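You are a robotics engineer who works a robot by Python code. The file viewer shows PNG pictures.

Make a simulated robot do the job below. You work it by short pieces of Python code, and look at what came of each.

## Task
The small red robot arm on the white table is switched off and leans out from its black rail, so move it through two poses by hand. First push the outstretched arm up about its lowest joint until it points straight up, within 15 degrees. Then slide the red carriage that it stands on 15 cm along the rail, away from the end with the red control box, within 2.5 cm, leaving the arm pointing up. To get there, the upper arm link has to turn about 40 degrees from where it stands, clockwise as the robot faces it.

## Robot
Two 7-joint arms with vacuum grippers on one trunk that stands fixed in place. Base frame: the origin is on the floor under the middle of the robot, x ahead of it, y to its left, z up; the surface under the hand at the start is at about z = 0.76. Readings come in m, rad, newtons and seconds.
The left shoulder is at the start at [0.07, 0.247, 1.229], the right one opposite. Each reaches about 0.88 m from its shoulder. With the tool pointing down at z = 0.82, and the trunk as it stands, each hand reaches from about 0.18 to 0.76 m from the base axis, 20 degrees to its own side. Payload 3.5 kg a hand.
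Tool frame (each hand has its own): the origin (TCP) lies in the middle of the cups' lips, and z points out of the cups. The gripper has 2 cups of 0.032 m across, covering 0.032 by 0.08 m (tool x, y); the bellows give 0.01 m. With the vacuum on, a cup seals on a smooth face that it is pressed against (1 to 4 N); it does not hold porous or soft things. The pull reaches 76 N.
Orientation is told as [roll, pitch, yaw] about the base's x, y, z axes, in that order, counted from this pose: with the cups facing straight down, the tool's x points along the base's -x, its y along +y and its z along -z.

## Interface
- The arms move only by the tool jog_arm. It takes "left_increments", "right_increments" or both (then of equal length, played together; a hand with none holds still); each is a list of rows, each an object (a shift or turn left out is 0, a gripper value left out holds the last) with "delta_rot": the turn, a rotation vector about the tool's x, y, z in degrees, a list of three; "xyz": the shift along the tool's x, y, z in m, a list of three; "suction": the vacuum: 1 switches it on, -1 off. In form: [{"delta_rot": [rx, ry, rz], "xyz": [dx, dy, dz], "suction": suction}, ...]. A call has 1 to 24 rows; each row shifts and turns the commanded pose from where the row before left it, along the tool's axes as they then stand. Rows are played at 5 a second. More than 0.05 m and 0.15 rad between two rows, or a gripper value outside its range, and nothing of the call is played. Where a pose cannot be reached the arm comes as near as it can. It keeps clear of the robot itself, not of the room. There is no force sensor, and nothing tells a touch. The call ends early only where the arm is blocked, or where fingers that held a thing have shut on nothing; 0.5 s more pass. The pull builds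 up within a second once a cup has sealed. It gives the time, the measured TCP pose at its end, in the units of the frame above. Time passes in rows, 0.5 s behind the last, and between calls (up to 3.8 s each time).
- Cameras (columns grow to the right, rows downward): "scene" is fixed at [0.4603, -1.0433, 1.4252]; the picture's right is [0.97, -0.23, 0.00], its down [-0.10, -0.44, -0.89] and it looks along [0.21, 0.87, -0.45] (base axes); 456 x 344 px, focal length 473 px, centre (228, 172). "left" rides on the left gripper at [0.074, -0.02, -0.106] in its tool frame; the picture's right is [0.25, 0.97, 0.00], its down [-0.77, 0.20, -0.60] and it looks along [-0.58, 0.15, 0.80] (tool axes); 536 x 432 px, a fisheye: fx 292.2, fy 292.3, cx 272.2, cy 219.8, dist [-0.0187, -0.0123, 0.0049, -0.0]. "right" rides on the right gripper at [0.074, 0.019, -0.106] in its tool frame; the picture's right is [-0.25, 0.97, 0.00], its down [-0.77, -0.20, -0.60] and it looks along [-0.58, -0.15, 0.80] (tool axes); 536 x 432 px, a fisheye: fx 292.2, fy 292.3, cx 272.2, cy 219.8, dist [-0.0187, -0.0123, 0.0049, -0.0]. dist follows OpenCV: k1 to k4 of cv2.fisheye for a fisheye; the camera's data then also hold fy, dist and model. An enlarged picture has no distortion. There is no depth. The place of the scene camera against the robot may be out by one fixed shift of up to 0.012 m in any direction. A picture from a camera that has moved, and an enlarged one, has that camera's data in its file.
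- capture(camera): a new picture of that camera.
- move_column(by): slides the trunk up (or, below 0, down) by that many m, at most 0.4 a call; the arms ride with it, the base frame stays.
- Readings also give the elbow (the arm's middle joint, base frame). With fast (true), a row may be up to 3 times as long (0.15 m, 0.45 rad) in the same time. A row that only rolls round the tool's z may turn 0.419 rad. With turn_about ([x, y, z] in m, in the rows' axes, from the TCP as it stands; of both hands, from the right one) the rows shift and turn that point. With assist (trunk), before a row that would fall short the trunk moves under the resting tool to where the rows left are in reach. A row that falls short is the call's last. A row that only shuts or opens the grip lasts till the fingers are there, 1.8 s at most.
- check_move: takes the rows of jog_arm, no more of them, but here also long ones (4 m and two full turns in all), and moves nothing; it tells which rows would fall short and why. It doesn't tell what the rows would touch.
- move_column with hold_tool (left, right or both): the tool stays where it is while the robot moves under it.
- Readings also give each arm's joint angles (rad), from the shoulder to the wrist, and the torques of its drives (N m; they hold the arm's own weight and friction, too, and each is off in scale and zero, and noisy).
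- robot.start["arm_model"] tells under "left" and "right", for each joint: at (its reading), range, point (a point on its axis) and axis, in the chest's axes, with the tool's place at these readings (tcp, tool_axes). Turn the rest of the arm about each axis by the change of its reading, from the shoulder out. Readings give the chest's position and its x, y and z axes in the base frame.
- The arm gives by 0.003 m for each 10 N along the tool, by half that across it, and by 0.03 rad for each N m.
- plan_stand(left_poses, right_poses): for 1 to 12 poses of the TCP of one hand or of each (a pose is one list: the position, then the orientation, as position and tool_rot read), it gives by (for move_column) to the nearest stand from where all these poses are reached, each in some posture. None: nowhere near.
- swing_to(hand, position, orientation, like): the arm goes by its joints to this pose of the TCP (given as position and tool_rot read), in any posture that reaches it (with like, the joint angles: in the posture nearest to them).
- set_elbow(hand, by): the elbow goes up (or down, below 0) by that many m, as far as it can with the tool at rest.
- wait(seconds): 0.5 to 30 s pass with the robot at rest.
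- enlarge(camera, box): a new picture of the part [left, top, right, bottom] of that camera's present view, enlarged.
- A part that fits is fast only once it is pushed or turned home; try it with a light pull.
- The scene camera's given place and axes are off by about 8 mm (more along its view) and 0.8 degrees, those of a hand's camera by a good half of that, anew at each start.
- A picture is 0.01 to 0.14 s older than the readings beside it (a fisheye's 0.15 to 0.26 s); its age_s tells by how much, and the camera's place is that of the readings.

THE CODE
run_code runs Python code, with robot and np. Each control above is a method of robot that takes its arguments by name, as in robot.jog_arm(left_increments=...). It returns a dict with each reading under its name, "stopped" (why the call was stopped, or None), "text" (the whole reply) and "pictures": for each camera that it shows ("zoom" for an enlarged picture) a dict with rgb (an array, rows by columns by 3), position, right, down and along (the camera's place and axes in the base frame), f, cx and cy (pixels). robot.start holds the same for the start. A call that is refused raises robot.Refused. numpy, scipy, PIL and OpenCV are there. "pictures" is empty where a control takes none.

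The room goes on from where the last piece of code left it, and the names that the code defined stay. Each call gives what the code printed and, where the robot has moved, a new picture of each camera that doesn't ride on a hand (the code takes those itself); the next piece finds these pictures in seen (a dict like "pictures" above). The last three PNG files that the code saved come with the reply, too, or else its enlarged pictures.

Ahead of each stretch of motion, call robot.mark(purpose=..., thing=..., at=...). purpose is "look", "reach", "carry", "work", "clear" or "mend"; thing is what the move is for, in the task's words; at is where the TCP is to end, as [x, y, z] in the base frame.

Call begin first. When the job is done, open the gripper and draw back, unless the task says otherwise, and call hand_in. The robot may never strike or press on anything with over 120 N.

Request:
begin()

```text
The code runs in /workdir/runs/start0.
t: 0.0
left_position: [0.5482, -0.0539, 1.1896]
left_tool_rot: [0.0, 0.002, -0.001]
left_joint angles: [2.447, -0.265, 0.737, 1.251, 0.682, -1.11, 0.101]
left_joint torques: [18.2, 8.4, 1.87, -6.06, 0.0, 0.02, -0.08]
left_elbow: [0.305, 0.1347, 1.474]
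right_position: [0.3708, -0.5329, 1.1181]
right_tool_rot: [0.0, 0.0, -0.001]
right_joint angles: [2.73, 0.195, -0.833, 2.009, -0.232, -0.698, -0.686]
right_joint torques: [10.3, -6.58, -0.44, -3.66, 0.01, -0.19, -0.02]
right_elbow: [0.229, -0.3406, 1.5374]
trunk travel left (down, up): [-0.725, 0.115]
chest position: [0.0006, -0.0006, 1.2289]
chest axes: [[1.0, 0.0002, -0.0001], [-0.0002, 1.0, 0.0002], [0.0001, -0.0002, 1.0]]
at 0 s; pictures: scene
```

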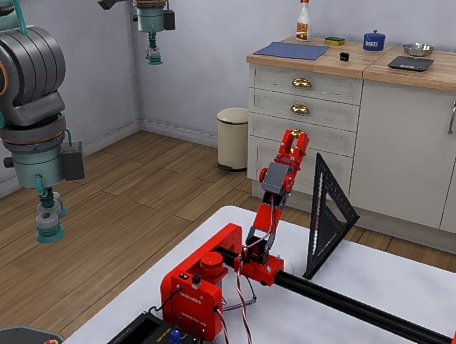

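```python
from PIL import Image
import json
print(robot.start.keys())
print(robot.start['arm_model'])
P={}
for c in ['scene','left','right']:
    r=robot.capture(camera=c)
    p=r['pictures'][c]; P[c]=p
    print(c,{k:v for k,v in p.items() if k!='rgb'})
    im=Image.fromarray(p['rgb']); im=im.resize((im.width*2,im.height*2),Image.LANCZOS); im.save(f'{c}.png')
```

```text
dict_keys(['stopped', 'text', 't', 'left_position', 'left_tool_rot', 'left_joint angles', 'left_joint torques', 'left_elbow', 'right_position', 'right_tool_rot', 'right_joint angles', 'right_joint torques', 'right_elbow', 'trunk travel left (down, up)', 'chest position', 'chest axes', 'pictures', 'arm_model'])
{'left': {'at': [2.44713, -0.26512, 0.73601, 1.25158, 0.6819, -1.10985, 0.10193], 'range': [[-1.15192, 2.96706], [-0.40143, 2.56563], [-2.56563, 2.56563], [0.03491, 2.51327], [-1.46608, 1.46608], [-2.00713, 2.00713], [-3.00197, 3.00197]], 'point': [[0.0698, 0.1744, 0.0], [0.0698, 0.247, 0.0], [0.136, 0.2189, 0.0795], [0.3046, 0.1332, 0.246], [0.4791, -0.0467, 0.1853], [0.5483, -0.0538, 0.1508], [0.5483, -0.0538, 0.0958]], 'axis': [[0.0, -1.0, 0.0002], [-0.7685, 0.0001, 0.6399], [-0.6175, 0.2619, -0.7417], [0.6402, 0.7152, -0.2804], [0.4429, -0.0453, 0.8954], [-0.1014, -0.9948, -0.0002], [0.0004, -0.0002, 1.0]], 'slides': [False, False, False, False, False, False, False], 'tcp': [0.5483, -0.0537, -0.0392], 'tool_axes': [[-1.0, -0.0004, 0.0004], [-0.0004, 1.0, 0.0002], [-0.0004, 0.0002, -1.0]]}, 'right': {'at': [2.72969, 0.19583, -0.83252, 2.00975, -0.23213, -0.69866, -0.68504], 'range': [[-1.15192, 2.96706], [-0.40143, 2.56563], [-2.56563, 2.56563], [0.03491, 2.51327], [-1.46608, 1.46608], [-2.00713, 2.00713], [-3.00197, 3.00197]], 'point': [[0.0698, -0.174, 0.0001], [0.0698, -0.2465, 0.0001], [0.1119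, -0.2673, 0.0965], [0.2274, -0.3384, 0.3088], [0.3328, -0.5005, 0.138], [0.3715, -0.5322, 0.0786], [0.3715, -0.5322, 0.0236]], 'axis': [[0.0, -1.0, 0.0002], [0.9164, -0.0001, -0.4002], [0.3925, -0.1943, 0.899], [0.7302, 0.6601, -0.1762], [-0.5929, 0.4842, -0.6434], [-0.6326, -0.7745, 0.0001], [0.0001, -0.0002, -1.0]], 'slides': [False, False, False, False, False, False, False], 'tcp': [0.3715, -0.5322, -0.1114], 'tool_axes': [[-1.0, -0.0002, -0.0001], [-0.0002, 1.0, -0.0002], [0.0001, -0.0002, -1.0]]}}
scene {'position': array([ 0.4603, -1.0433,  1.4252]), 'right': array([ 0.9728, -0.2315,  0.    ]), 'down': array([-0.1043, -0.4385, -0.8926]), 'along': array([ 0.2066,  0.8684, -0.4508]), 'f': 472.6, 'cx': 228.0, 'cy': 172.0, 'age_s': 0.027}
left {'position': array([ 0.4735, -0.0728,  1.2956]), 'right': array([-0.2524,  0.9676,  0.0019]), 'down': array([0.7709, 0.1999, 0.6049]), 'along': array([ 0.5849,  0.1542, -0.7963]), 'f': 292.2, 'cx': 272.2, 'cy': 219.8, 'fy': 292.3, 'dist': array([-0.0187, -0.0123,  0.0049, -0.    ]), 'model': 'fisheye', 'age_s': 0.204}
right {'position': array([ 0.2971, -0.5141,  1.2231]), 'right': array([0.2541, 0.9672, 0.0012]), 'down': array([ 0.7706, -0.2032,  0.604 ]), 'along': array([ 0.5844, -0.1525, -0.797 ]), 'f': 292.2, 'cx': 272.2, 'cy': 219.8, 'fy': 292.3, 'dist': array([-0.0187, -0.0123,  0.0049, -0.    ]), 'model': 'fisheye', 'age_s': 0.218}
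at 0 s; pictures: scene.png, left.png, right.png
```

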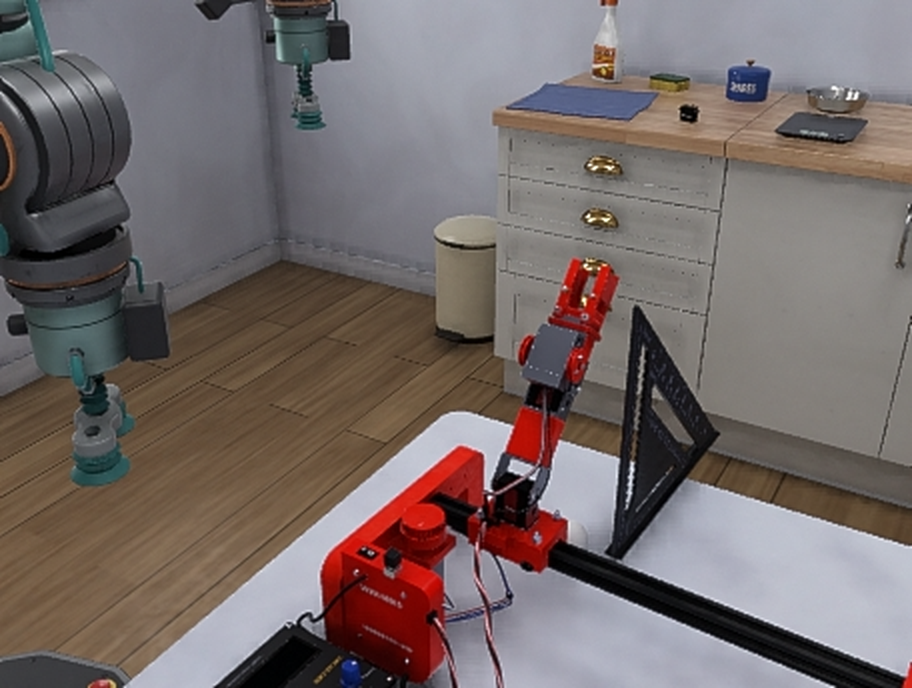

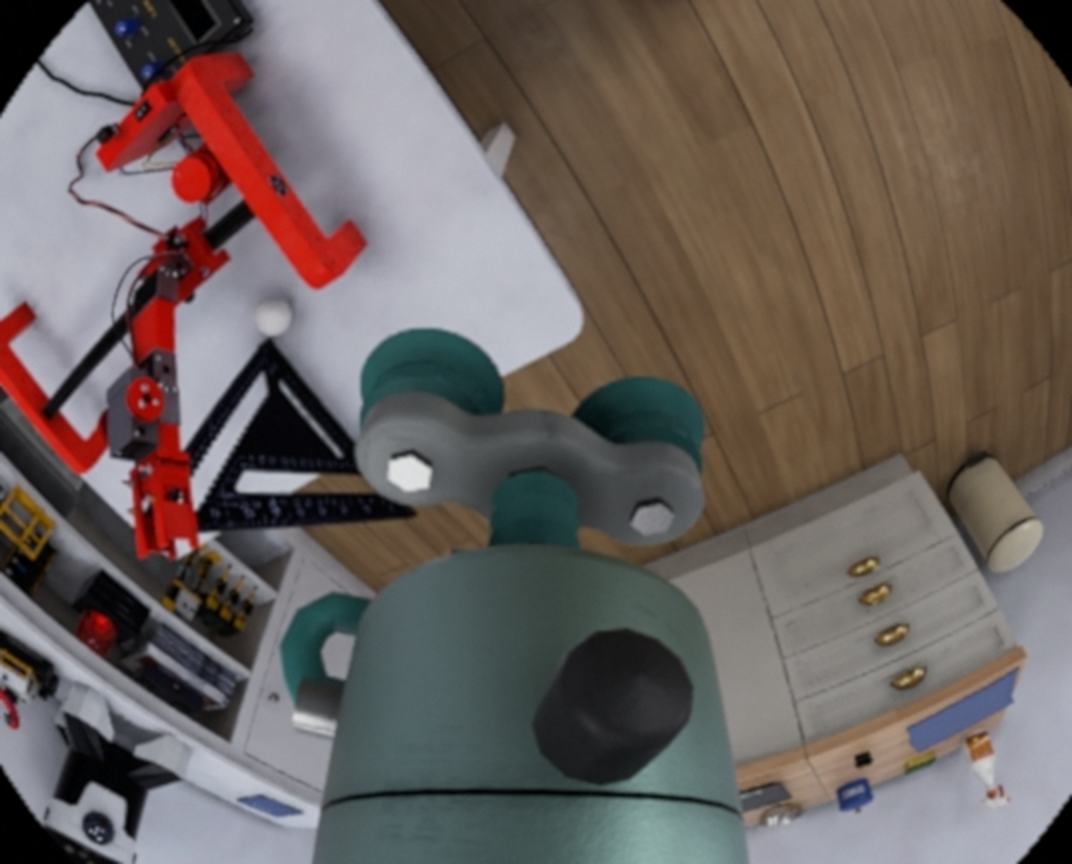

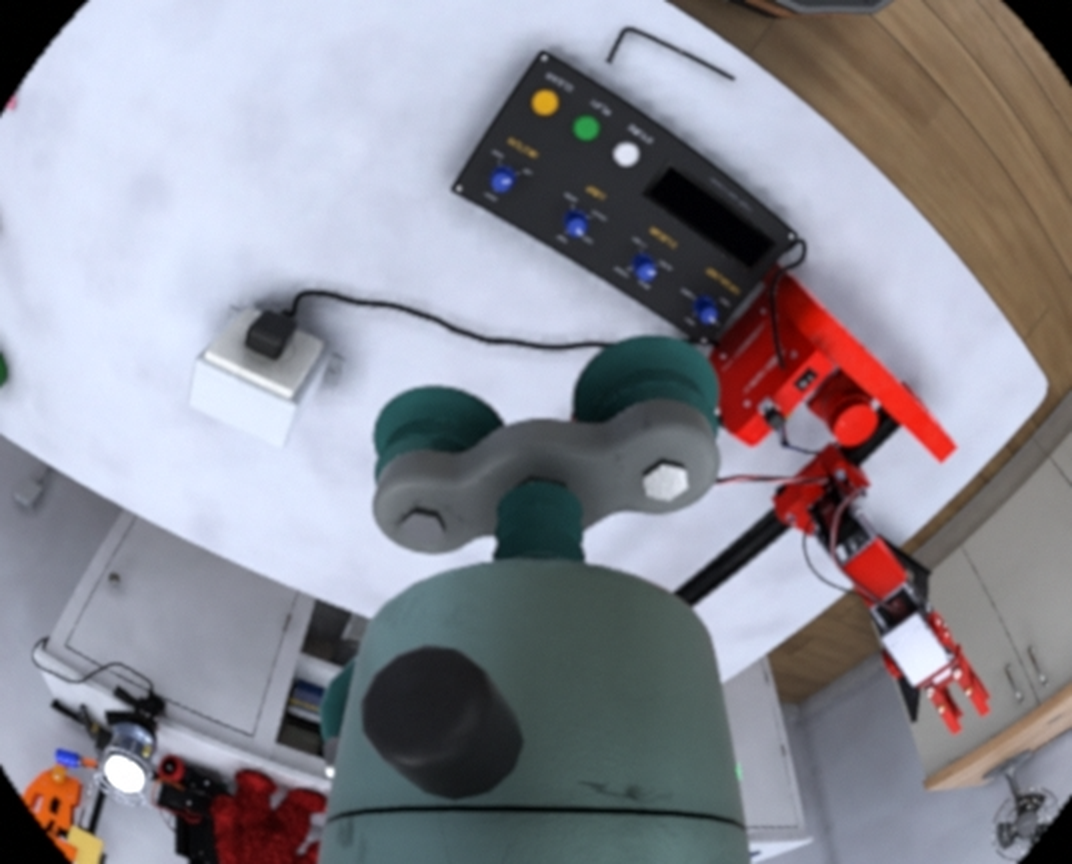

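```python
Z={}
def enl(name,cam,box):
    r=robot.enlarge(camera=cam,box=box)
    p=r['pictures']['zoom']; Z[name]=p
    print(name,p['rgb'].shape,{k:v for k,v in p.items() if k!='rgb'})
    Image.fromarray(p['rgb']).save(name+'.png')
    return p
enl('s1','scene',[210,115,370,295]);
enl('l1','left',[30,90,170,300]);
enl('r1','right',[370,200,520,380]);
```

```text
s1 (344, 456, 3) {'position': array([ 0.4603, -1.0433,  1.4252]), 'right': array([ 0.9728, -0.2315,  0.    ]), 'down': array([-0.1043, -0.4385, -0.8926]), 'along': array([ 0.2066,  0.8684, -0.4508]), 'f': 903.1, 'cx': 109.5, 'cy': 108.9, 'age_s': 0.027}
l1 (536, 536, 3) {'position': array([ 0.4735, -0.0728,  1.2956]), 'right': array([-0.2524,  0.9676,  0.0019]), 'down': array([0.7709, 0.1999, 0.6049]), 'along': array([ 0.5849,  0.1542, -0.7963]), 'f': 501.6, 'cx': 677.8, 'cy': 340.7, 'age_s': 0.204}
r1 (536, 536, 3) {'position': array([ 0.2971, -0.5141,  1.2231]), 'right': array([0.2541, 0.9672, 0.0012]), 'down': array([ 0.7706, -0.2032,  0.604 ]), 'along': array([ 0.5844, -0.1525, -0.797 ]), 'f': 496.7, 'cx': -173.8, 'cy': 61.8, 'age_s': 0.218}
at 0 s; pictures: s1.png, l1.png, r1.png
```

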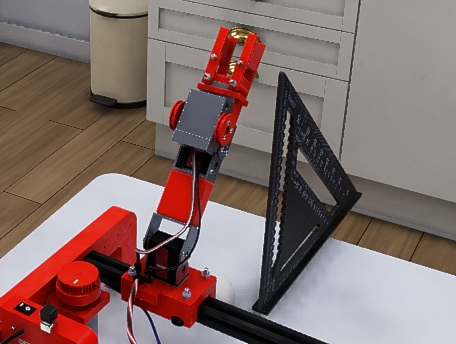

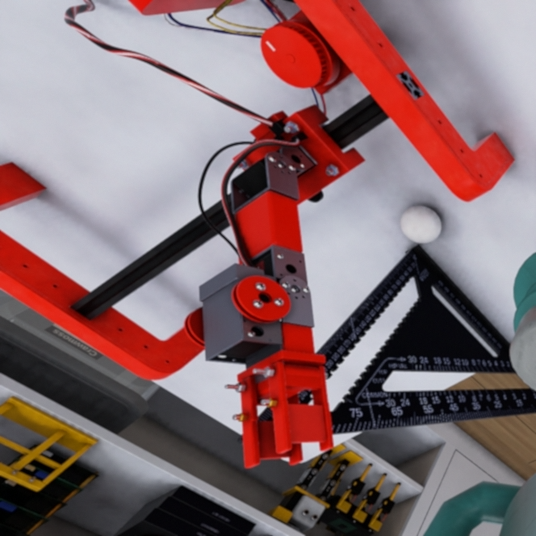

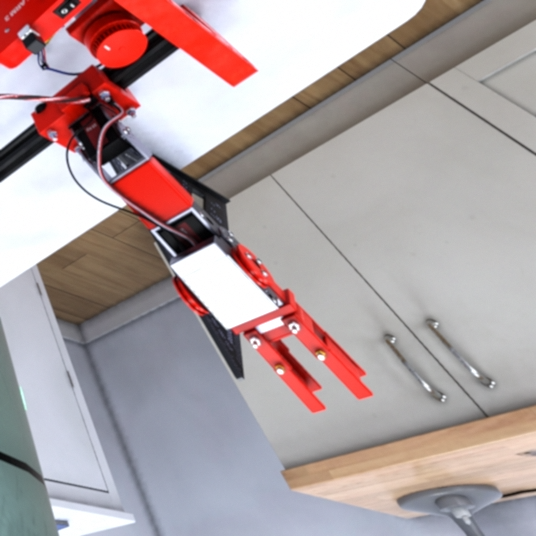

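```python
def enl(name,cam,box,s=2):
    r=robot.enlarge(camera=cam,box=box)
    p=r['pictures']['zoom']; Z[name]=p
    print(name,p['rgb'].shape,{k:v for k,v in p.items() if k in('f','cx','cy')})
    im=Image.fromarray(p['rgb']); im=im.resize((im.width*s,im.height*s),Image.BICUBIC); im.save(name+'.png')
    return p
enl('s2','scene',[250,122,340,200]);
enl('l2','left',[35,160,115,290]);
enl('r2','right',[425,290,510,375]);
```

```text
s2 (344, 456, 3) {'f': 2084.1, 'cx': -67.5, 'cy': 220.5}
l2 (536, 536, 3) {'f': 877.1, 'cx': 1022.8, 'cy': 245.2}
r2 (536, 536, 3) {'f': 763.1, 'cx': -454.4, 'cy': -159.5}
at 0 s; pictures: s2.png, l2.png, r2.png
```

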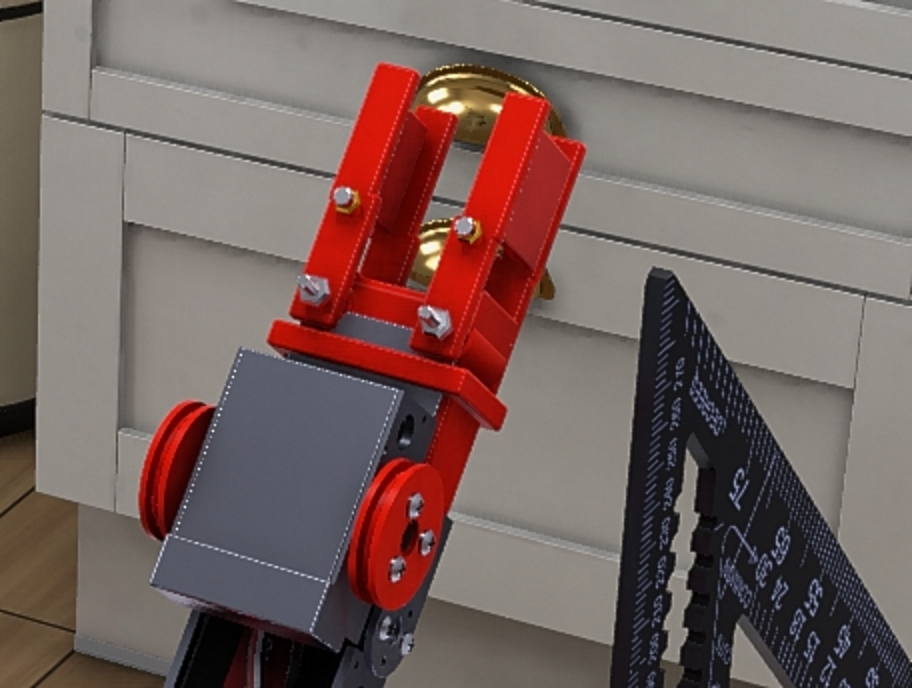

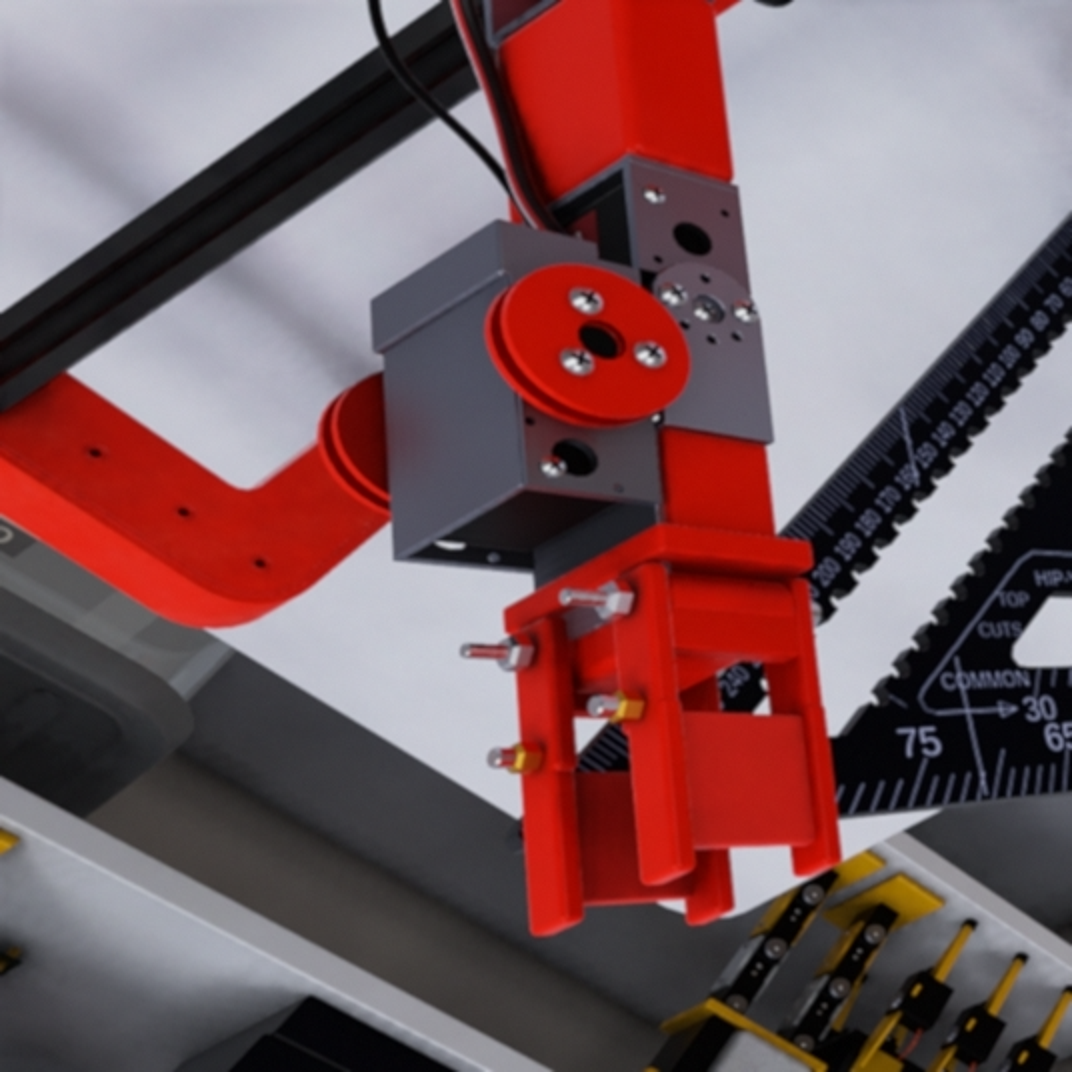

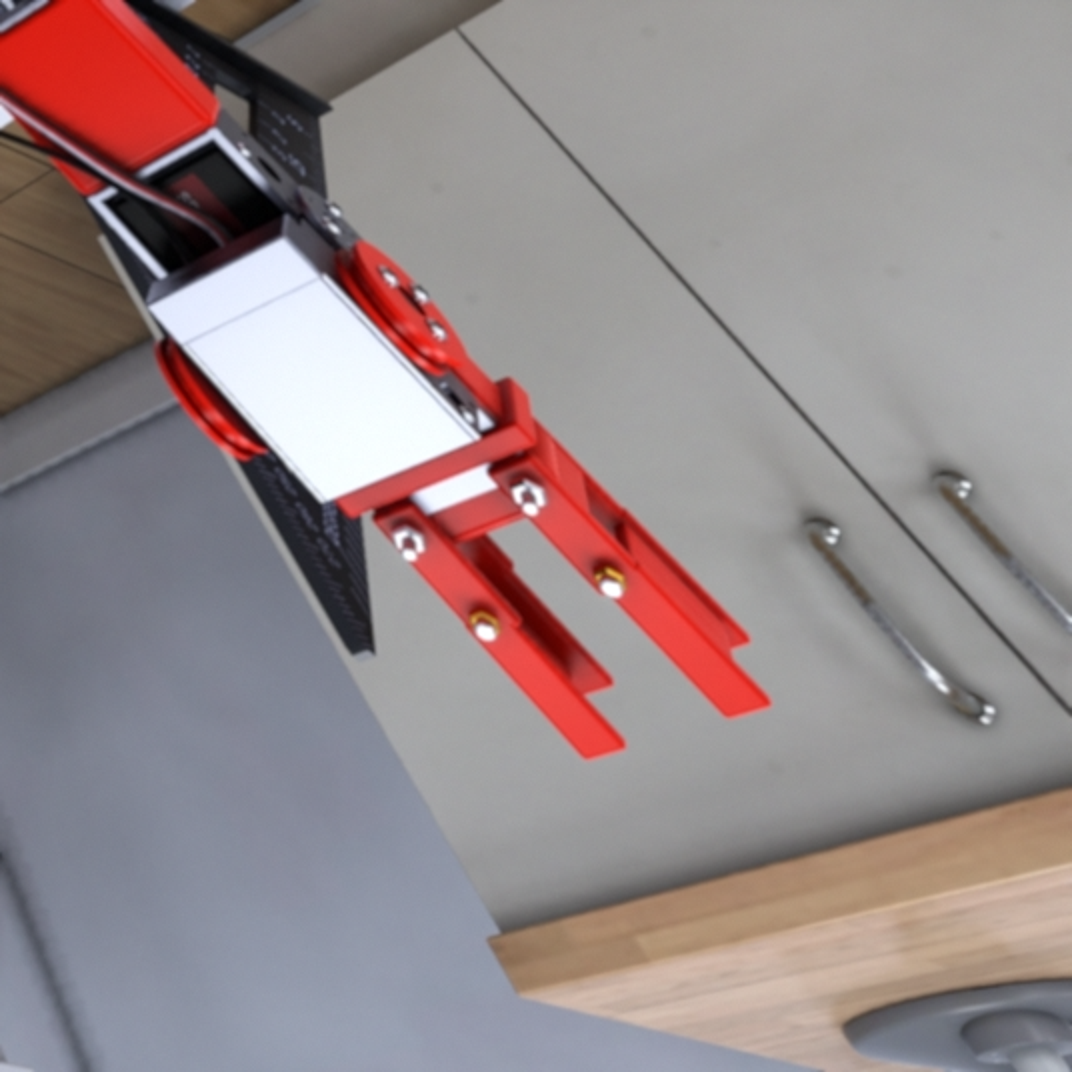

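```python
enl('s3','scene',[215,200,325,295]);
enl('l3','left',[55,100,135,185]);
enl('r3','right',[380,215,465,305]);
```

```text
s3 (344, 456, 3) {'f': 1711.2, 'cx': 75.9, 'cy': -101.4}
l3 (536, 536, 3) {'f': 1041.2, 'cx': 1069.9, 'cy': 630.4}
r3 (536, 536, 3) {'f': 1241.8, 'cx': -482.0, 'cy': 55.1}
at 0 s; pictures: s3.png, l3.png, r3.png
```

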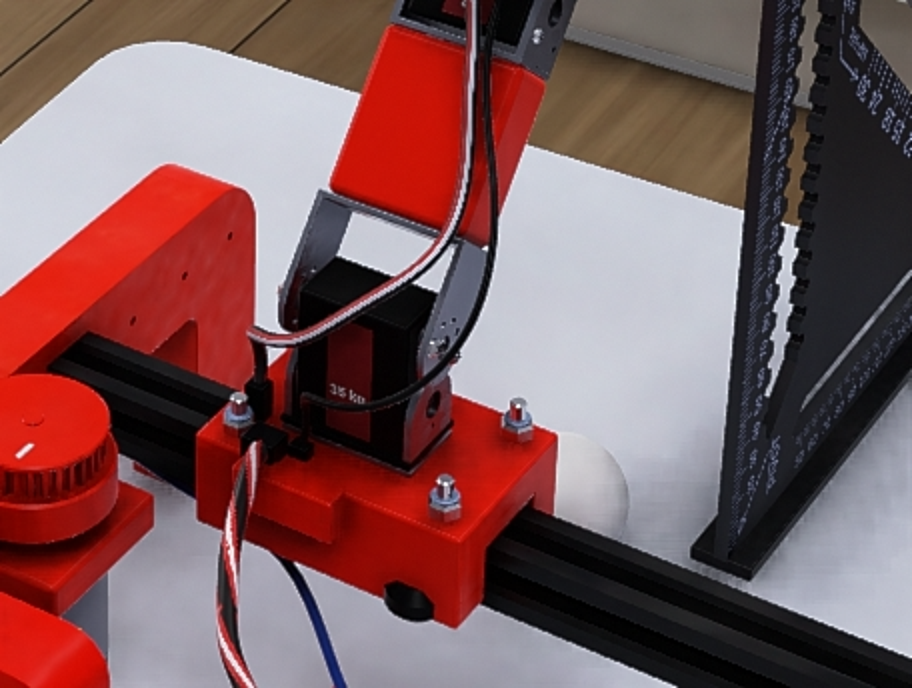

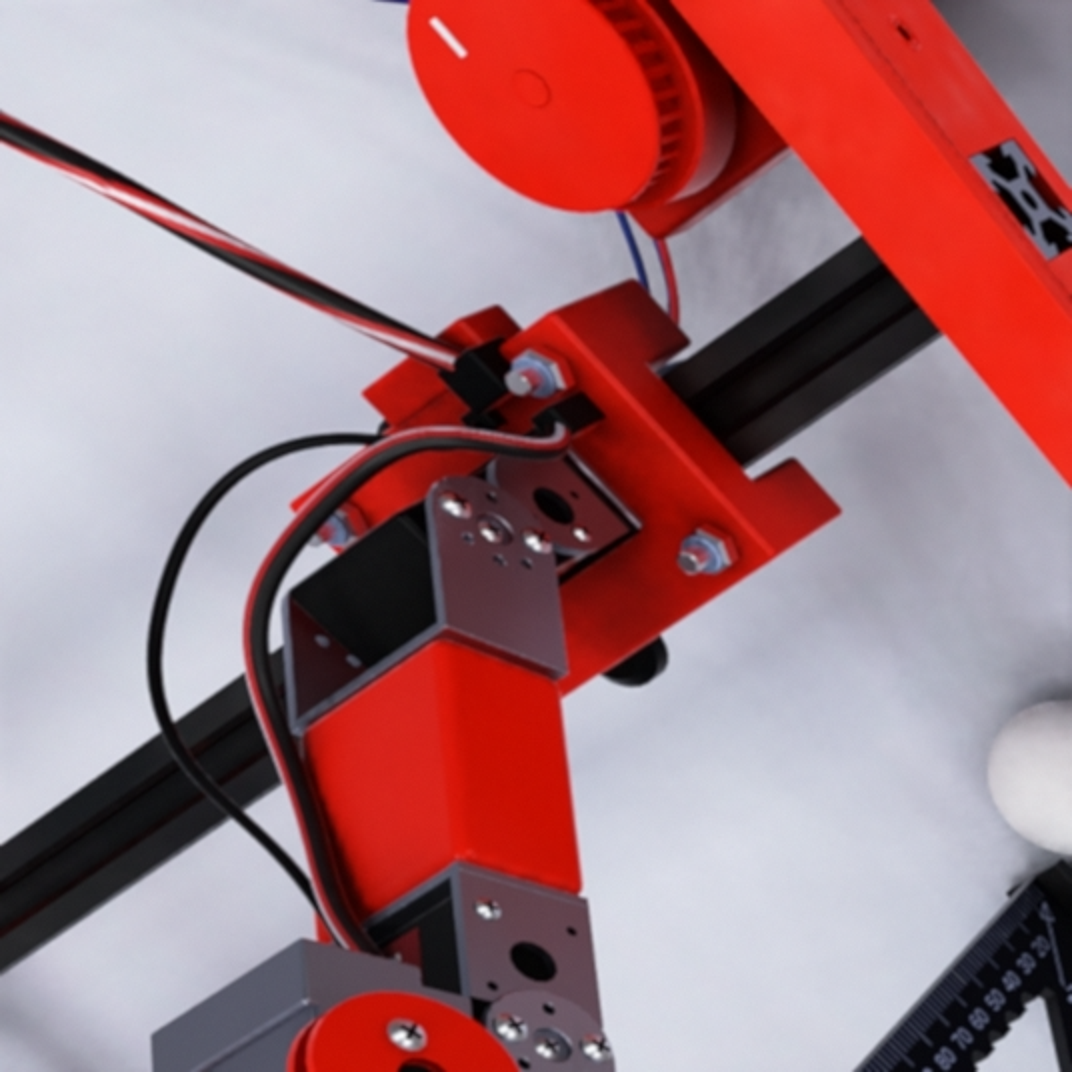

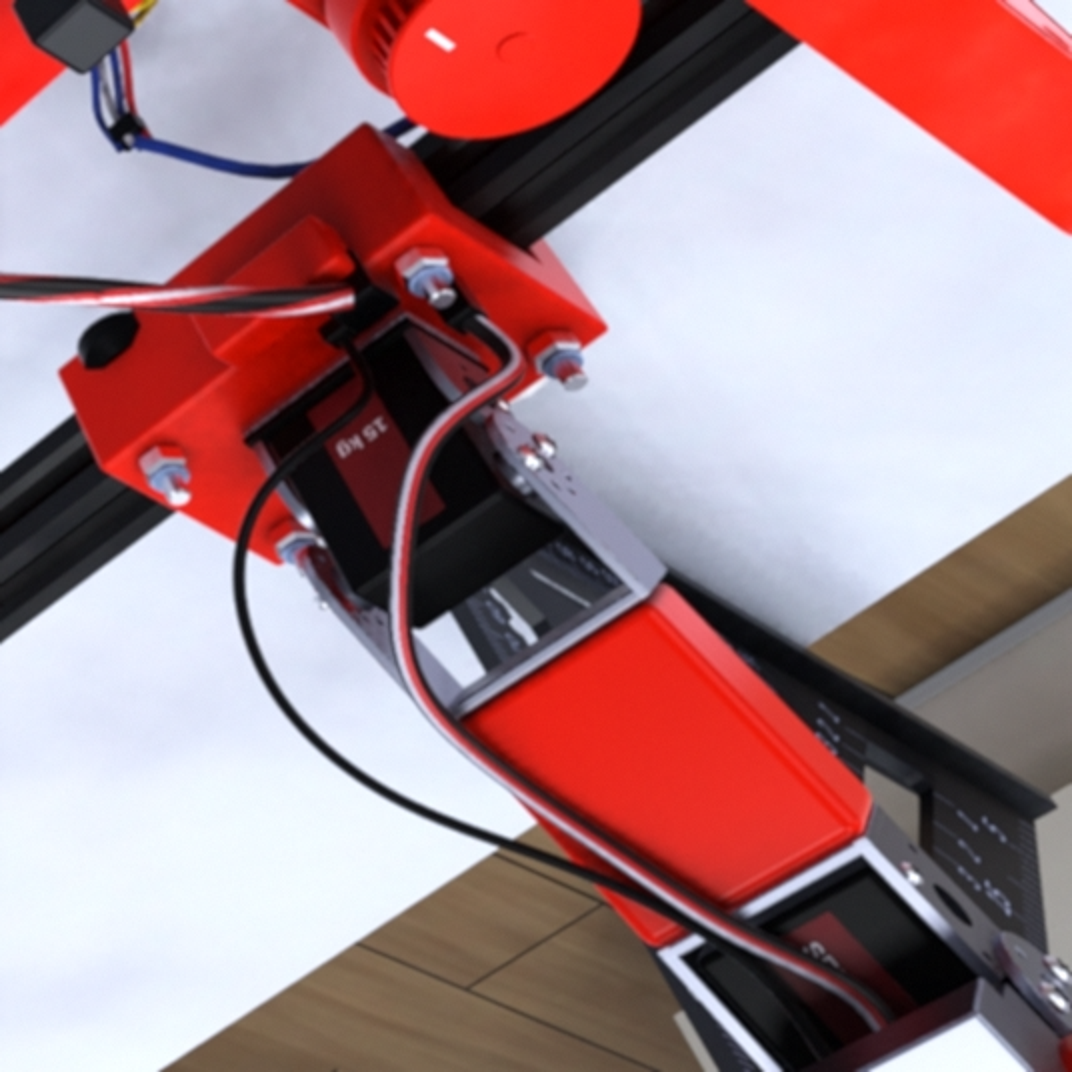

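```python
np.set_printoptions(precision=4,suppress=True,linewidth=150)
import cv2
def ray(p,u,v):
    if p.get('model')=='fisheye':
        K=np.array([[p['f'],0,p['cx']],[0,p['fy'],p['cy']],[0,0,1]])
        x,y=cv2.fisheye.undistortPoints(np.array([[[u,v]]],float),K,np.array(p['dist'],float))[0,0]
    else:
        x=(u-p['cx'])/p['f']; y=(v-p['cy'])/p['f']
    d=x*p['right']+y*p['down']+p['along']
    return np.array(p['position']),d/np.linalg.norm(d)
def tri_r(rs):
    A=np.zeros((3,3));b=np.zeros(3)
    for o,d in rs:
        M=np.eye(3)-np.outer(d,d);A+=M;b+=M@o
    X=np.linalg.solve(A,b)
    return X,[round(1000*np.linalg.norm(np.cross(X-o,d)),1) for o,d in rs]
def tri(obs):
    return tri_r([ray(Z[k],u/2,v/2) for k,(u,v) in obs.items()])
OBS={
'boltA':dict(s3=(238,398),l3=(518,383),r3=(443,296)),
'boltB':dict(s3=(446,480),l3=(312,540),r3=(178,496)),
'boltD':dict(l3=(690,563),r3=(575,379)),
'c_nc':dict(s3=(197,432),l3=(553,314),r3=(432,213)),
'c_na':dict(s3=(463,540),l3=(292,505),r3=(104,470)),
'c_fa':dict(s3=(557,434),r3=(278,563)),
'c_fc':dict(l3=(773,555),r3=(606,328)),
'c_nc_b':dict(s3=(198,518),l3=(634,280),r3=(364,123)),
'c_na_b':dict(s3=(456,628),r3=(60,372)),
'gold_c':dict(s2=(343,197),l2=(594,708),r2=(611,586)),
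'gold_a':dict(s2=(464,228),l2=(494,759),r2=(486,630)),
'sil_c':dict(s2=(305,283),l2=(565,597),r2=(530,508)),
'sil_a':dict(s2=(426,315),l2=(466,651),r2=(410,553)),
'g_tc':dict(s2=(240,349),l2=(524,485),r2=(481,437)),
'g_ta':dict(s2=(402,391),l2=(395,558),r2=(325,502)),
'g_bc':dict(s2=(151,583),l2=(497,221),r2=(283,235)),
'g_ba':dict(s2=(313,634),l2=(372,301),r2=(150,306)),
'knob':dict(s3=(36,415),l3=(532,88),r3=(513,46)),
'knobmark':dict(s3=(25,451),l3=(448,38),r3=(440,40)),
'link_bc':dict(s3=(331,188),l3=(443,640),r3=(655,602)),
'link_tc':dict(s3=(389,27),l3=(457,855),r3=(855,830)),
}
for k,o in OBS.items(): print(k,*tri(o))
```

```text
boltA [ 0.6519 -0.3415  0.8828] [np.float64(1.5), np.float64(0.9), np.float64(1.1)]
boltB [ 0.6941 -0.3869  0.8826] [np.float64(1.3), np.float64(1.0), np.float64(1.2)]
boltD [ 0.6817 -0.3157  0.8818] [np.float64(0.5), np.float64(0.5)]
c_nc [ 0.6414 -0.3395  0.8721] [np.float64(1.4), np.float64(0.9), np.float64(1.1)]
c_na [ 0.6946 -0.3976  0.8717] [np.float64(0.4), np.float64(1.0), np.float64(1.3)]
c_fa [ 0.7306 -0.3645  0.8738] [np.float64(0.1), np.float64(0.1)]
c_fc [ 0.681  -0.3053  0.8713] [np.float64(0.5), np.float64(0.5)]
c_nc_b [ 0.6416 -0.3401  0.8443] [np.float64(1.4), np.float64(0.8), np.float64(1.2)]
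c_na_b [ 0.6934 -0.3986  0.8454] [np.float64(0.6), np.float64(0.6)]
gold_c [ 0.7518 -0.2691  1.069 ] [np.float64(2.0), np.float64(1.5), np.float64(2.3)]
gold_a [ 0.7712 -0.2902  1.0688] [np.float64(1.8), np.float64(1.5), np.float64(2.3)]
sil_c [ 0.7402 -0.2799  1.055 ] [np.float64(1.9), np.float64(1.5), np.float64(2.3)]
sil_a [ 0.7595 -0.3009  1.0548] [np.float64(1.8), np.float64(1.4), np.float64(2.2)]
g_tc [ 0.7234 -0.2885  1.0455] [np.float64(2.0), np.float64(1.4), np.float64(2.0)]
g_ta [ 0.749  -0.3165  1.0454] [np.float64(1.7), np.float64(1.5), np.float64(2.3)]
g_bc [ 0.6977 -0.3125  1.0049] [np.float64(1.9), np.float64(1.4), np.float64(1.9)]
g_ba [ 0.7233 -0.3402  1.0048] [np.float64(1.3), np.float64(1.0), np.float64(1.5)]
knob [ 0.5997 -0.3318  0.8788] [np.float64(1.2), np.float64(0.8), np.float64(1.1)]
knobmark [ 0.5948 -0.3445  0.8784] [np.float64(1.9), np.float64(0.9), np.float64(1.3)]
link_bc [ 0.6792 -0.3283  0.9357] [np.float64(1.3), np.float64(0.7), np.float64(0.8)]
link_tc [ 0.6998 -0.3108  0.9704] [np.float64(1.7), np.float64(1.2), np.float64(1.8)]
at 0 s; pictures: none, as the robot has not moved
```

```python
enl('s4','scene',[270,140,400,290]);
enl('l4','left',[80,140,215,280]);
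enl('l5','left',[0,10,200,250]);
```

```text
s4 (344, 456, 3) {'f': 1083.8, 'cx': -17.4, 'cy': 73.4}
l4 (536, 536, 3) {'f': 873.9, 'cx': 709.3, 'cy': 305.7}
l5 (536, 536, 3) {'f': 232.8, 'cx': 499.1, 'cy': 499.1}
at 0 s; pictures: s4.png, l4.png, l5.png
```

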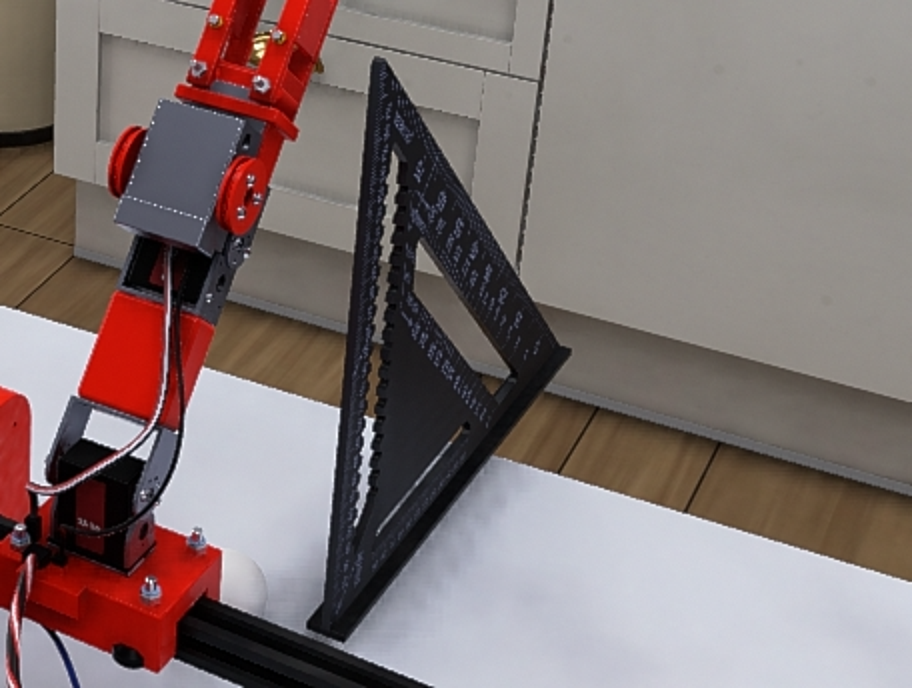

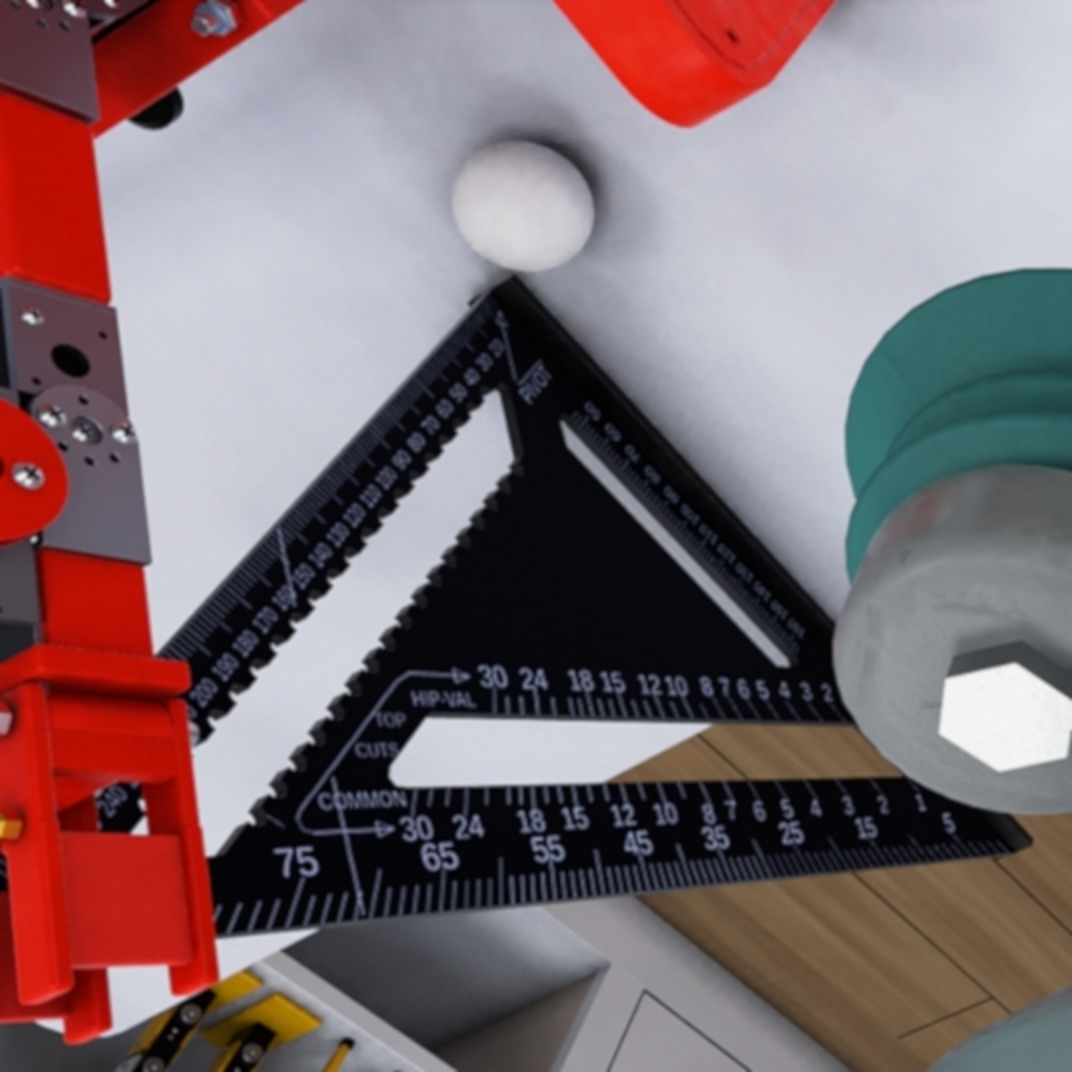

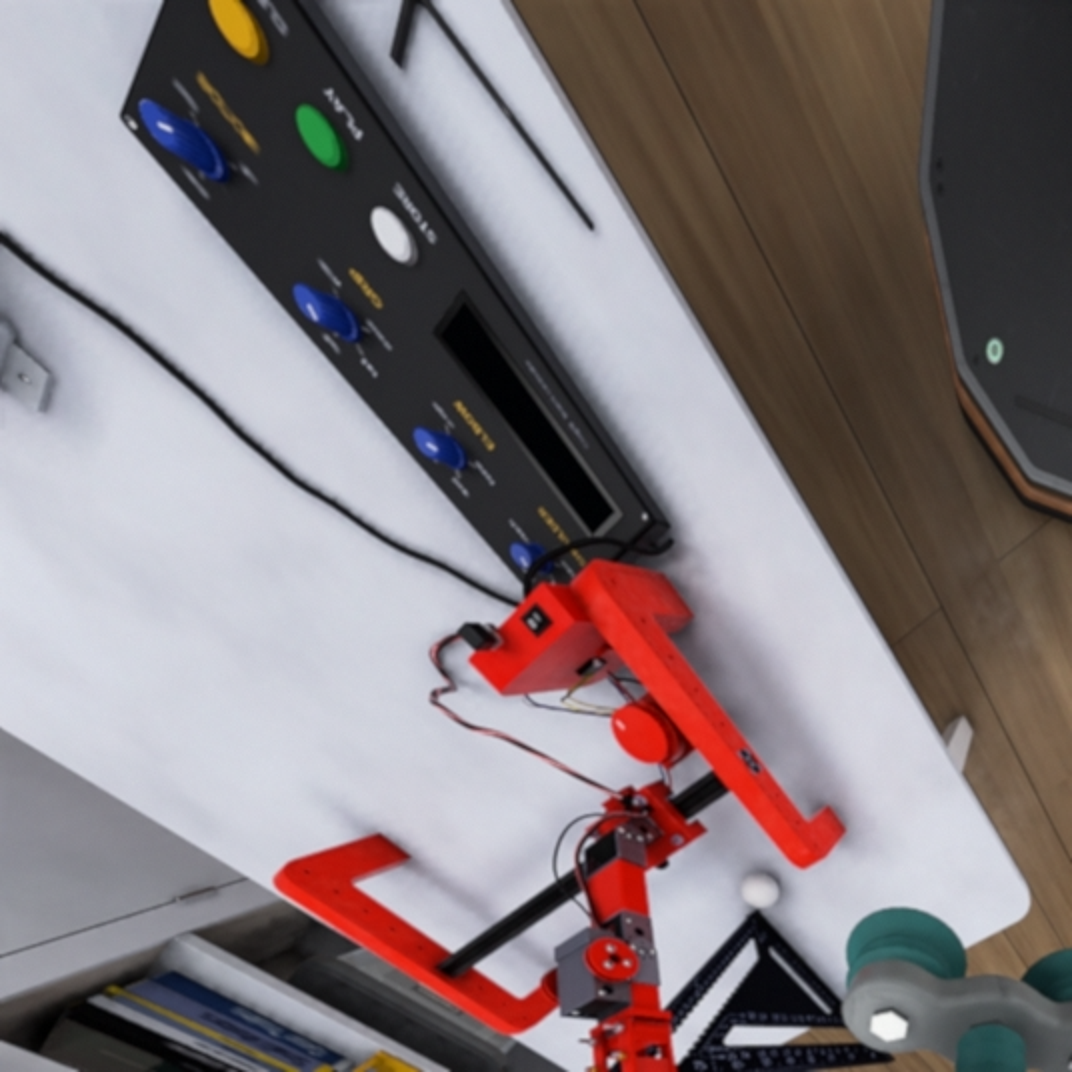

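```python
enl('s5','scene',[140,210,290,344]);
enl('s6','scene',[90,0,200,80]);
enl('s7','scene',[0,100,150,250]);
```

```text
s5 (344, 456, 3) {'f': 1213.2, 'cx': 261.4, 'cy': -97.6}
s6 (344, 456, 3) {'f': 1959.0, 'cx': 572.1, 'cy': 713.0}
s7 (344, 456, 3) {'f': 1083.8, 'cx': 522.9, 'cy': 165.1}
at 0 s; pictures: s5.png, s6.png, s7.png
```

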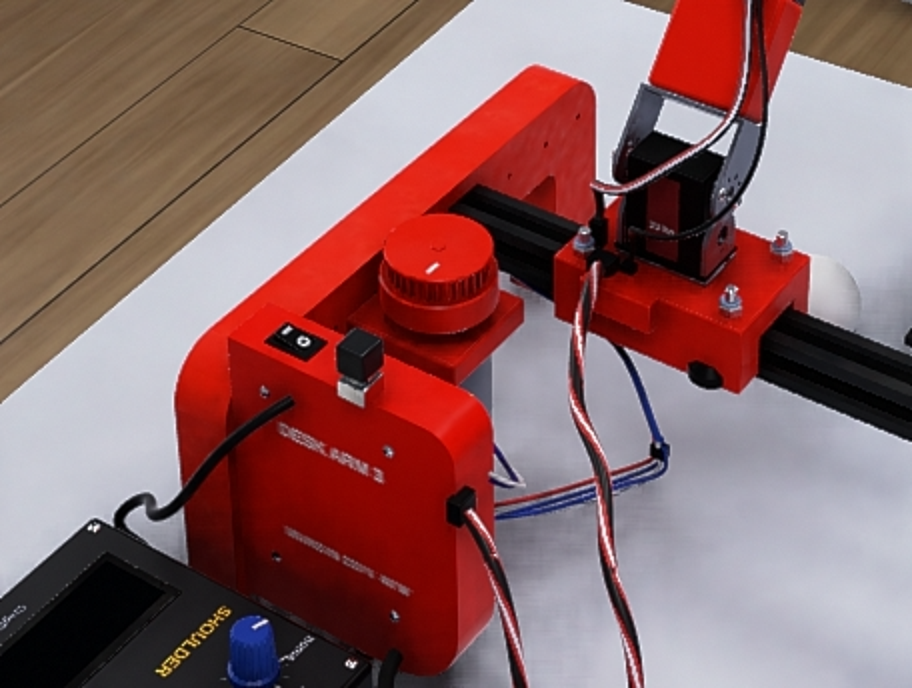

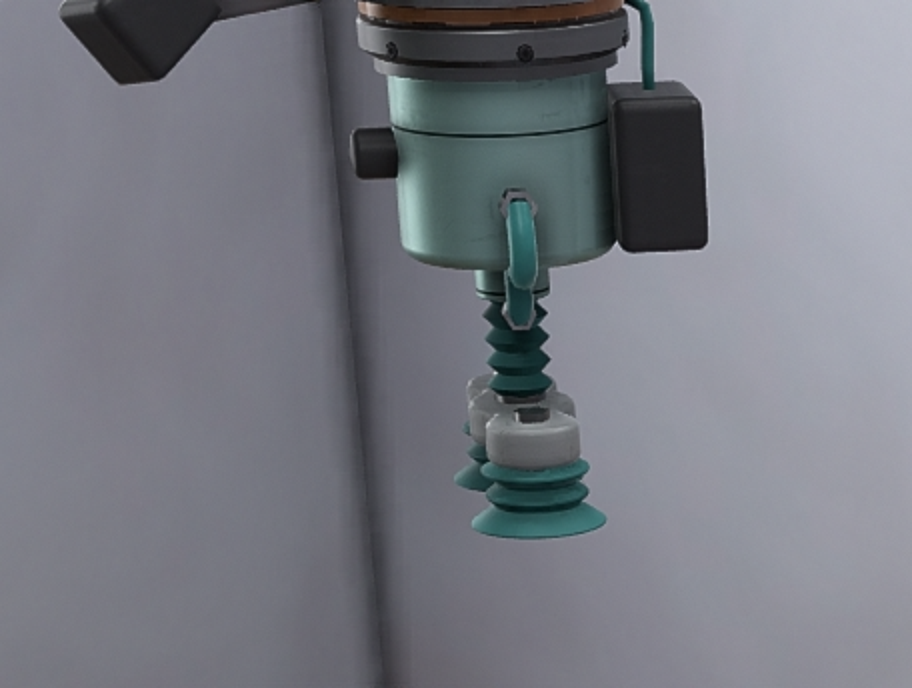

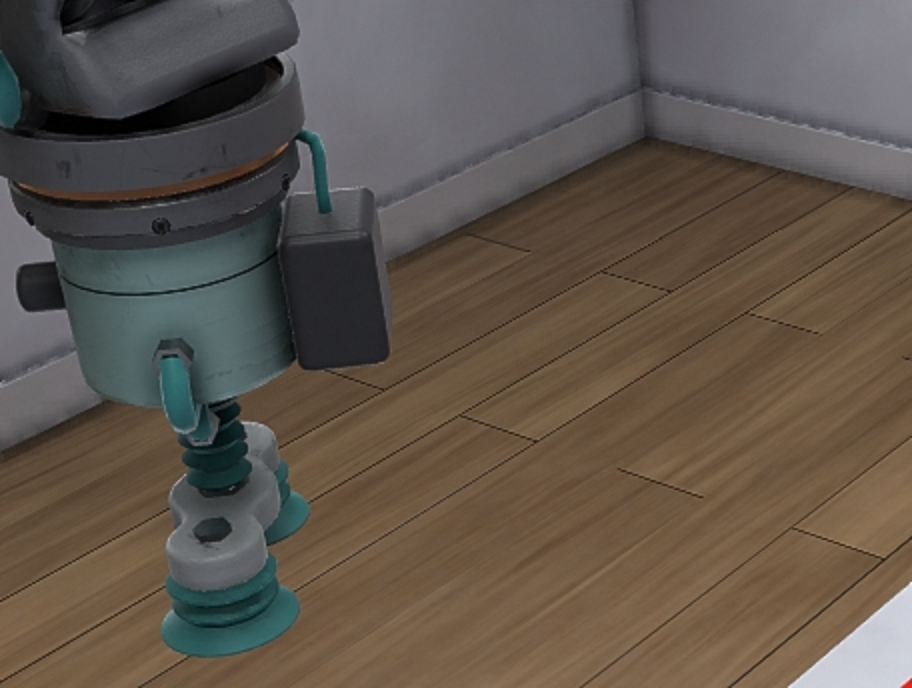

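```python
X={k:tri(o)[0] for k,o in OBS.items()}
dv=(X['c_na']-X['c_nc'])+(X['boltB']-X['boltA'])+(X['g_ta']-X['g_tc'])+(X['g_ba']-X['g_bc'])+(X['gold_a']-X['gold_c'])+(X['sil_a']-X['sil_c'])
dv[2]=0; a=dv/np.linalg.norm(dv); zz=np.array([0,0,1.]); n=np.cross(zz,a)
print(a,n,np.degrees(np.arctan2(a[1],a[0])))
O=(X['boltB']+X['boltD'])/2; O[2]=0
RF=np.stack([a,n,zz],1)
toR=lambda p:(np.asarray(p)-O)@RF
toB=lambda q:O+np.asarray(q)@RF.T
OBS.update({
'sq_top':dict(s2=(660,269),l2=(512,835),r2=(364,655)),
'sq_pivot_c':dict(s4=(307,624),l4=(514,276)),
'sq_end':dict(s4=(555,343),l4=(1032,842),r2=(331,108)),
'ball':dict(s3=(562,500),l4=(523,206)),
'pivot_c':dict(l3=(492,529),r3=(520,430)),
'pscrew1':dict(l3=(535,541),r3=(545,447)),
'pscrew2':dict(l3=(453,505),r3=(533,457)),
'escrew':dict(l3=(487,909),r3=(912,873)),
'elb_s':dict(l3=(510,1027),r3=(1057,995)),
'ftip_cu':dict(s2=(380,63),l2=(693,868),r2=(770,703)),
'ftip_cl':dict(l2=(838,862),r2=(749,640)),
'ftip_au':dict(s2=(546,98),l2=(533,934),r2=(586,757)),
'ftip_al':dict(s2=(585,145),l2=(695,925)),
'plate_cl':dict(l2=(810,545),r2=(512,378)),
'plate_cu':dict(s2=(275,322),l2=(664,556),r2=(530,446)),
'link_tcl':dict(l3=(582,890),r3=(872,795)),
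'link_bcl':dict(l3=(560,683),r3=(666,585)),
})
for k,o in OBS.items():
    x,e=tri(o); X[k]=x; print(f'{k:10s}',x,toR(x),[float(i) for i in e])
def onplane(k,u,v,axis,val,s=2):
    o,d=ray(Z[k] if isinstance(k,str) else k,u/s,v/s); o=toR(o); d=d@RF
    t=(val-o[axis])/d[axis]; return o+t*d
print('O',O)
print('shoulderL',toR([0.07,.247,1.229]),'shoulderR',toR([0.07,-.247,1.229]),'L',toR(robot.start['left_position']),'R',toR(robot.start['right_position']))
```

```text
[ 0.6774 -0.7356  0.    ] [ 0.7356  0.6774 -0.    ] -47.360010501612386
boltA      [ 0.6519 -0.3415  0.8828] [-0.0316 -0.0198  0.8828] [1.5, 0.9, 1.1]
boltB      [ 0.6941 -0.3869  0.8826] [ 0.0303 -0.0196  0.8826] [1.3, 1.0, 1.2]
boltD      [ 0.6817 -0.3157  0.8818] [-0.0303  0.0196  0.8818] [0.5, 0.5]
c_nc       [ 0.6414 -0.3395  0.8721] [-0.0402 -0.0262  0.8721] [1.4, 0.9, 1.1]
c_na       [ 0.6946 -0.3976  0.8717] [ 0.0386 -0.0264  0.8717] [0.4, 1.0, 1.3]
c_fa       [ 0.7306 -0.3645  0.8738] [0.0386 0.0225 0.8738] [0.1, 0.1]
c_fc       [ 0.681  -0.3053  0.8713] [-0.0385  0.0261  0.8713] [0.5, 0.5]
c_nc_b     [ 0.6416 -0.3401  0.8443] [-0.0396 -0.0265  0.8443] [1.4, 0.8, 1.2]
c_na_b     [ 0.6934 -0.3986  0.8454] [ 0.0385 -0.028   0.8454] [0.6, 0.6]
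gold_c     [ 0.7518 -0.2691  1.069 ] [-0.0172  0.1027  1.069 ] [2.0, 1.5, 2.3]
gold_a     [ 0.7712 -0.2902  1.0688] [0.0115 0.1026 1.0688] [1.8, 1.5, 2.3]
sil_c      [ 0.7402 -0.2799  1.055 ] [-0.0171  0.0868  1.055 ] [1.9, 1.5, 2.3]
sil_a      [ 0.7595 -0.3009  1.0548] [0.0115 0.0868 1.0548] [1.8, 1.4, 2.2]
g_tc       [ 0.7234 -0.2885  1.0455] [-0.0222  0.0687  1.0455] [2.0, 1.4, 2.0]
g_ta       [ 0.749  -0.3165  1.0454] [0.0158 0.0686 1.0454] [1.7, 1.5, 2.3]
g_bc       [ 0.6977 -0.3125  1.0049] [-0.0219  0.0335  1.0049] [1.9, 1.4, 1.9]
g_ba       [ 0.7233 -0.3402  1.0048] [0.0158 0.0336 1.0048] [1.3, 1.0, 1.5]
knob       [ 0.5997 -0.3318  0.8788] [-0.0741 -0.0517  0.8788] [1.2, 0.8, 1.1]
knobmark   [ 0.5948 -0.3445  0.8784] [-0.0681 -0.0639  0.8784] [1.9, 0.9, 1.3]
link_bc    [ 0.6792 -0.3283  0.9357] [-0.0228  0.0092  0.9357] [1.3, 0.7, 0.8]
link_tc    [ 0.6998 -0.3108  0.9704] [-0.0218  0.0362  0.9704] [1.7, 1.2, 1.8]
sq_top     [ 0.8097 -0.3028  1.0592] [0.0469 0.1224 1.0592] [1.9, 2.2, 2.4]
sq_pivot_c [ 0.8026 -0.2957  0.7669] [0.0368 0.122  0.7669] [0.4, 0.4]
sq_end     [ 1.0278 -0.0969  0.7666] [0.0431 0.4224 0.7666] [3.7, 4.5, 1.8]
ball       [ 0.7655 -0.2844  0.7842] [0.0033 0.1024 0.7842] [0.1, 0.1]
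pivot_c    [ 0.6714 -0.3364  0.9031] [-0.0222 -0.002   0.9031] [1.6, 1.6]
pscrew1    [ 0.6744 -0.3312  0.9026] [-0.0239  0.0037  0.9026] [0.7, 0.7]
pscrew2    [ 0.6663 -0.3382  0.9116] [-0.0243 -0.007   0.9116] [0.4, 0.4]
escrew     [ 0.708  -0.3044  0.9746] [-0.0209  0.0465  0.9746] [0.8, 0.8]
elb_s      [ 0.7174 -0.2919  0.9933] [-0.0237  0.0619  0.9933] [0.7, 0.7]
ftip_cu    [ 0.7677 -0.2457  1.0887] [-0.0236  0.1303  1.0887] [2.5, 2.2, 3.5]
ftip_cl    [ 0.7869 -0.2326  1.0699] [-0.0203  0.1532  1.0699] [1.6, 1.6]
ftip_au    [ 0.7933 -0.2762  1.0896] [0.0162 0.1284 1.0896] [2.1, 1.7, 2.7]
ftip_al    [ 0.8086 -0.2597  1.0719] [0.0143 0.1508 1.0719] [0.1, 0.1]
plate_cl   [ 0.7537 -0.2584  1.0196] [-0.0238  0.1113  1.0196] [1.1, 1.1]
plate_cu   [ 0.7381 -0.271   1.0423] [-0.0251  0.0913  1.0423] [2.9, 2.1, 3.2]
link_tcl   [ 0.7125 -0.2999  0.9567] [-0.0211  0.0529  0.9567] [0.7, 0.7]
link_bcl   [ 0.6916 -0.3187  0.9231] [-0.0215  0.0248  0.9231] [1.0, 1.0]
O [ 0.6879 -0.3513  0.    ]
shoulderL [-0.8587 -0.0493  1.229 ] shoulderR [-0.4953 -0.3839  1.229 ] L [-0.3134  0.0987  1.1896] R [-0.0812 -0.3563  1.1181]
at 0 s; pictures: none, as the robot has not moved
```

```python
enl('l6','left',[80,60,190,150]);
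enl('r6','right',[385,160,485,245]);
enl('s8','scene',[380,290,456,344]);
```

```text
l6 (536, 536, 3) {'f': 864.9, 'cx': 791.6, 'cy': 705.3}
r6 (536, 536, 3) {'f': 1030.3, 'cx': -421.1, 'cy': 346.4}
s8 (344, 456, 3) {'f': 2835.4, 'cx': -912.0, 'cy': -688.0}
at 0 s; pictures: l6.png, r6.png, s8.png
```

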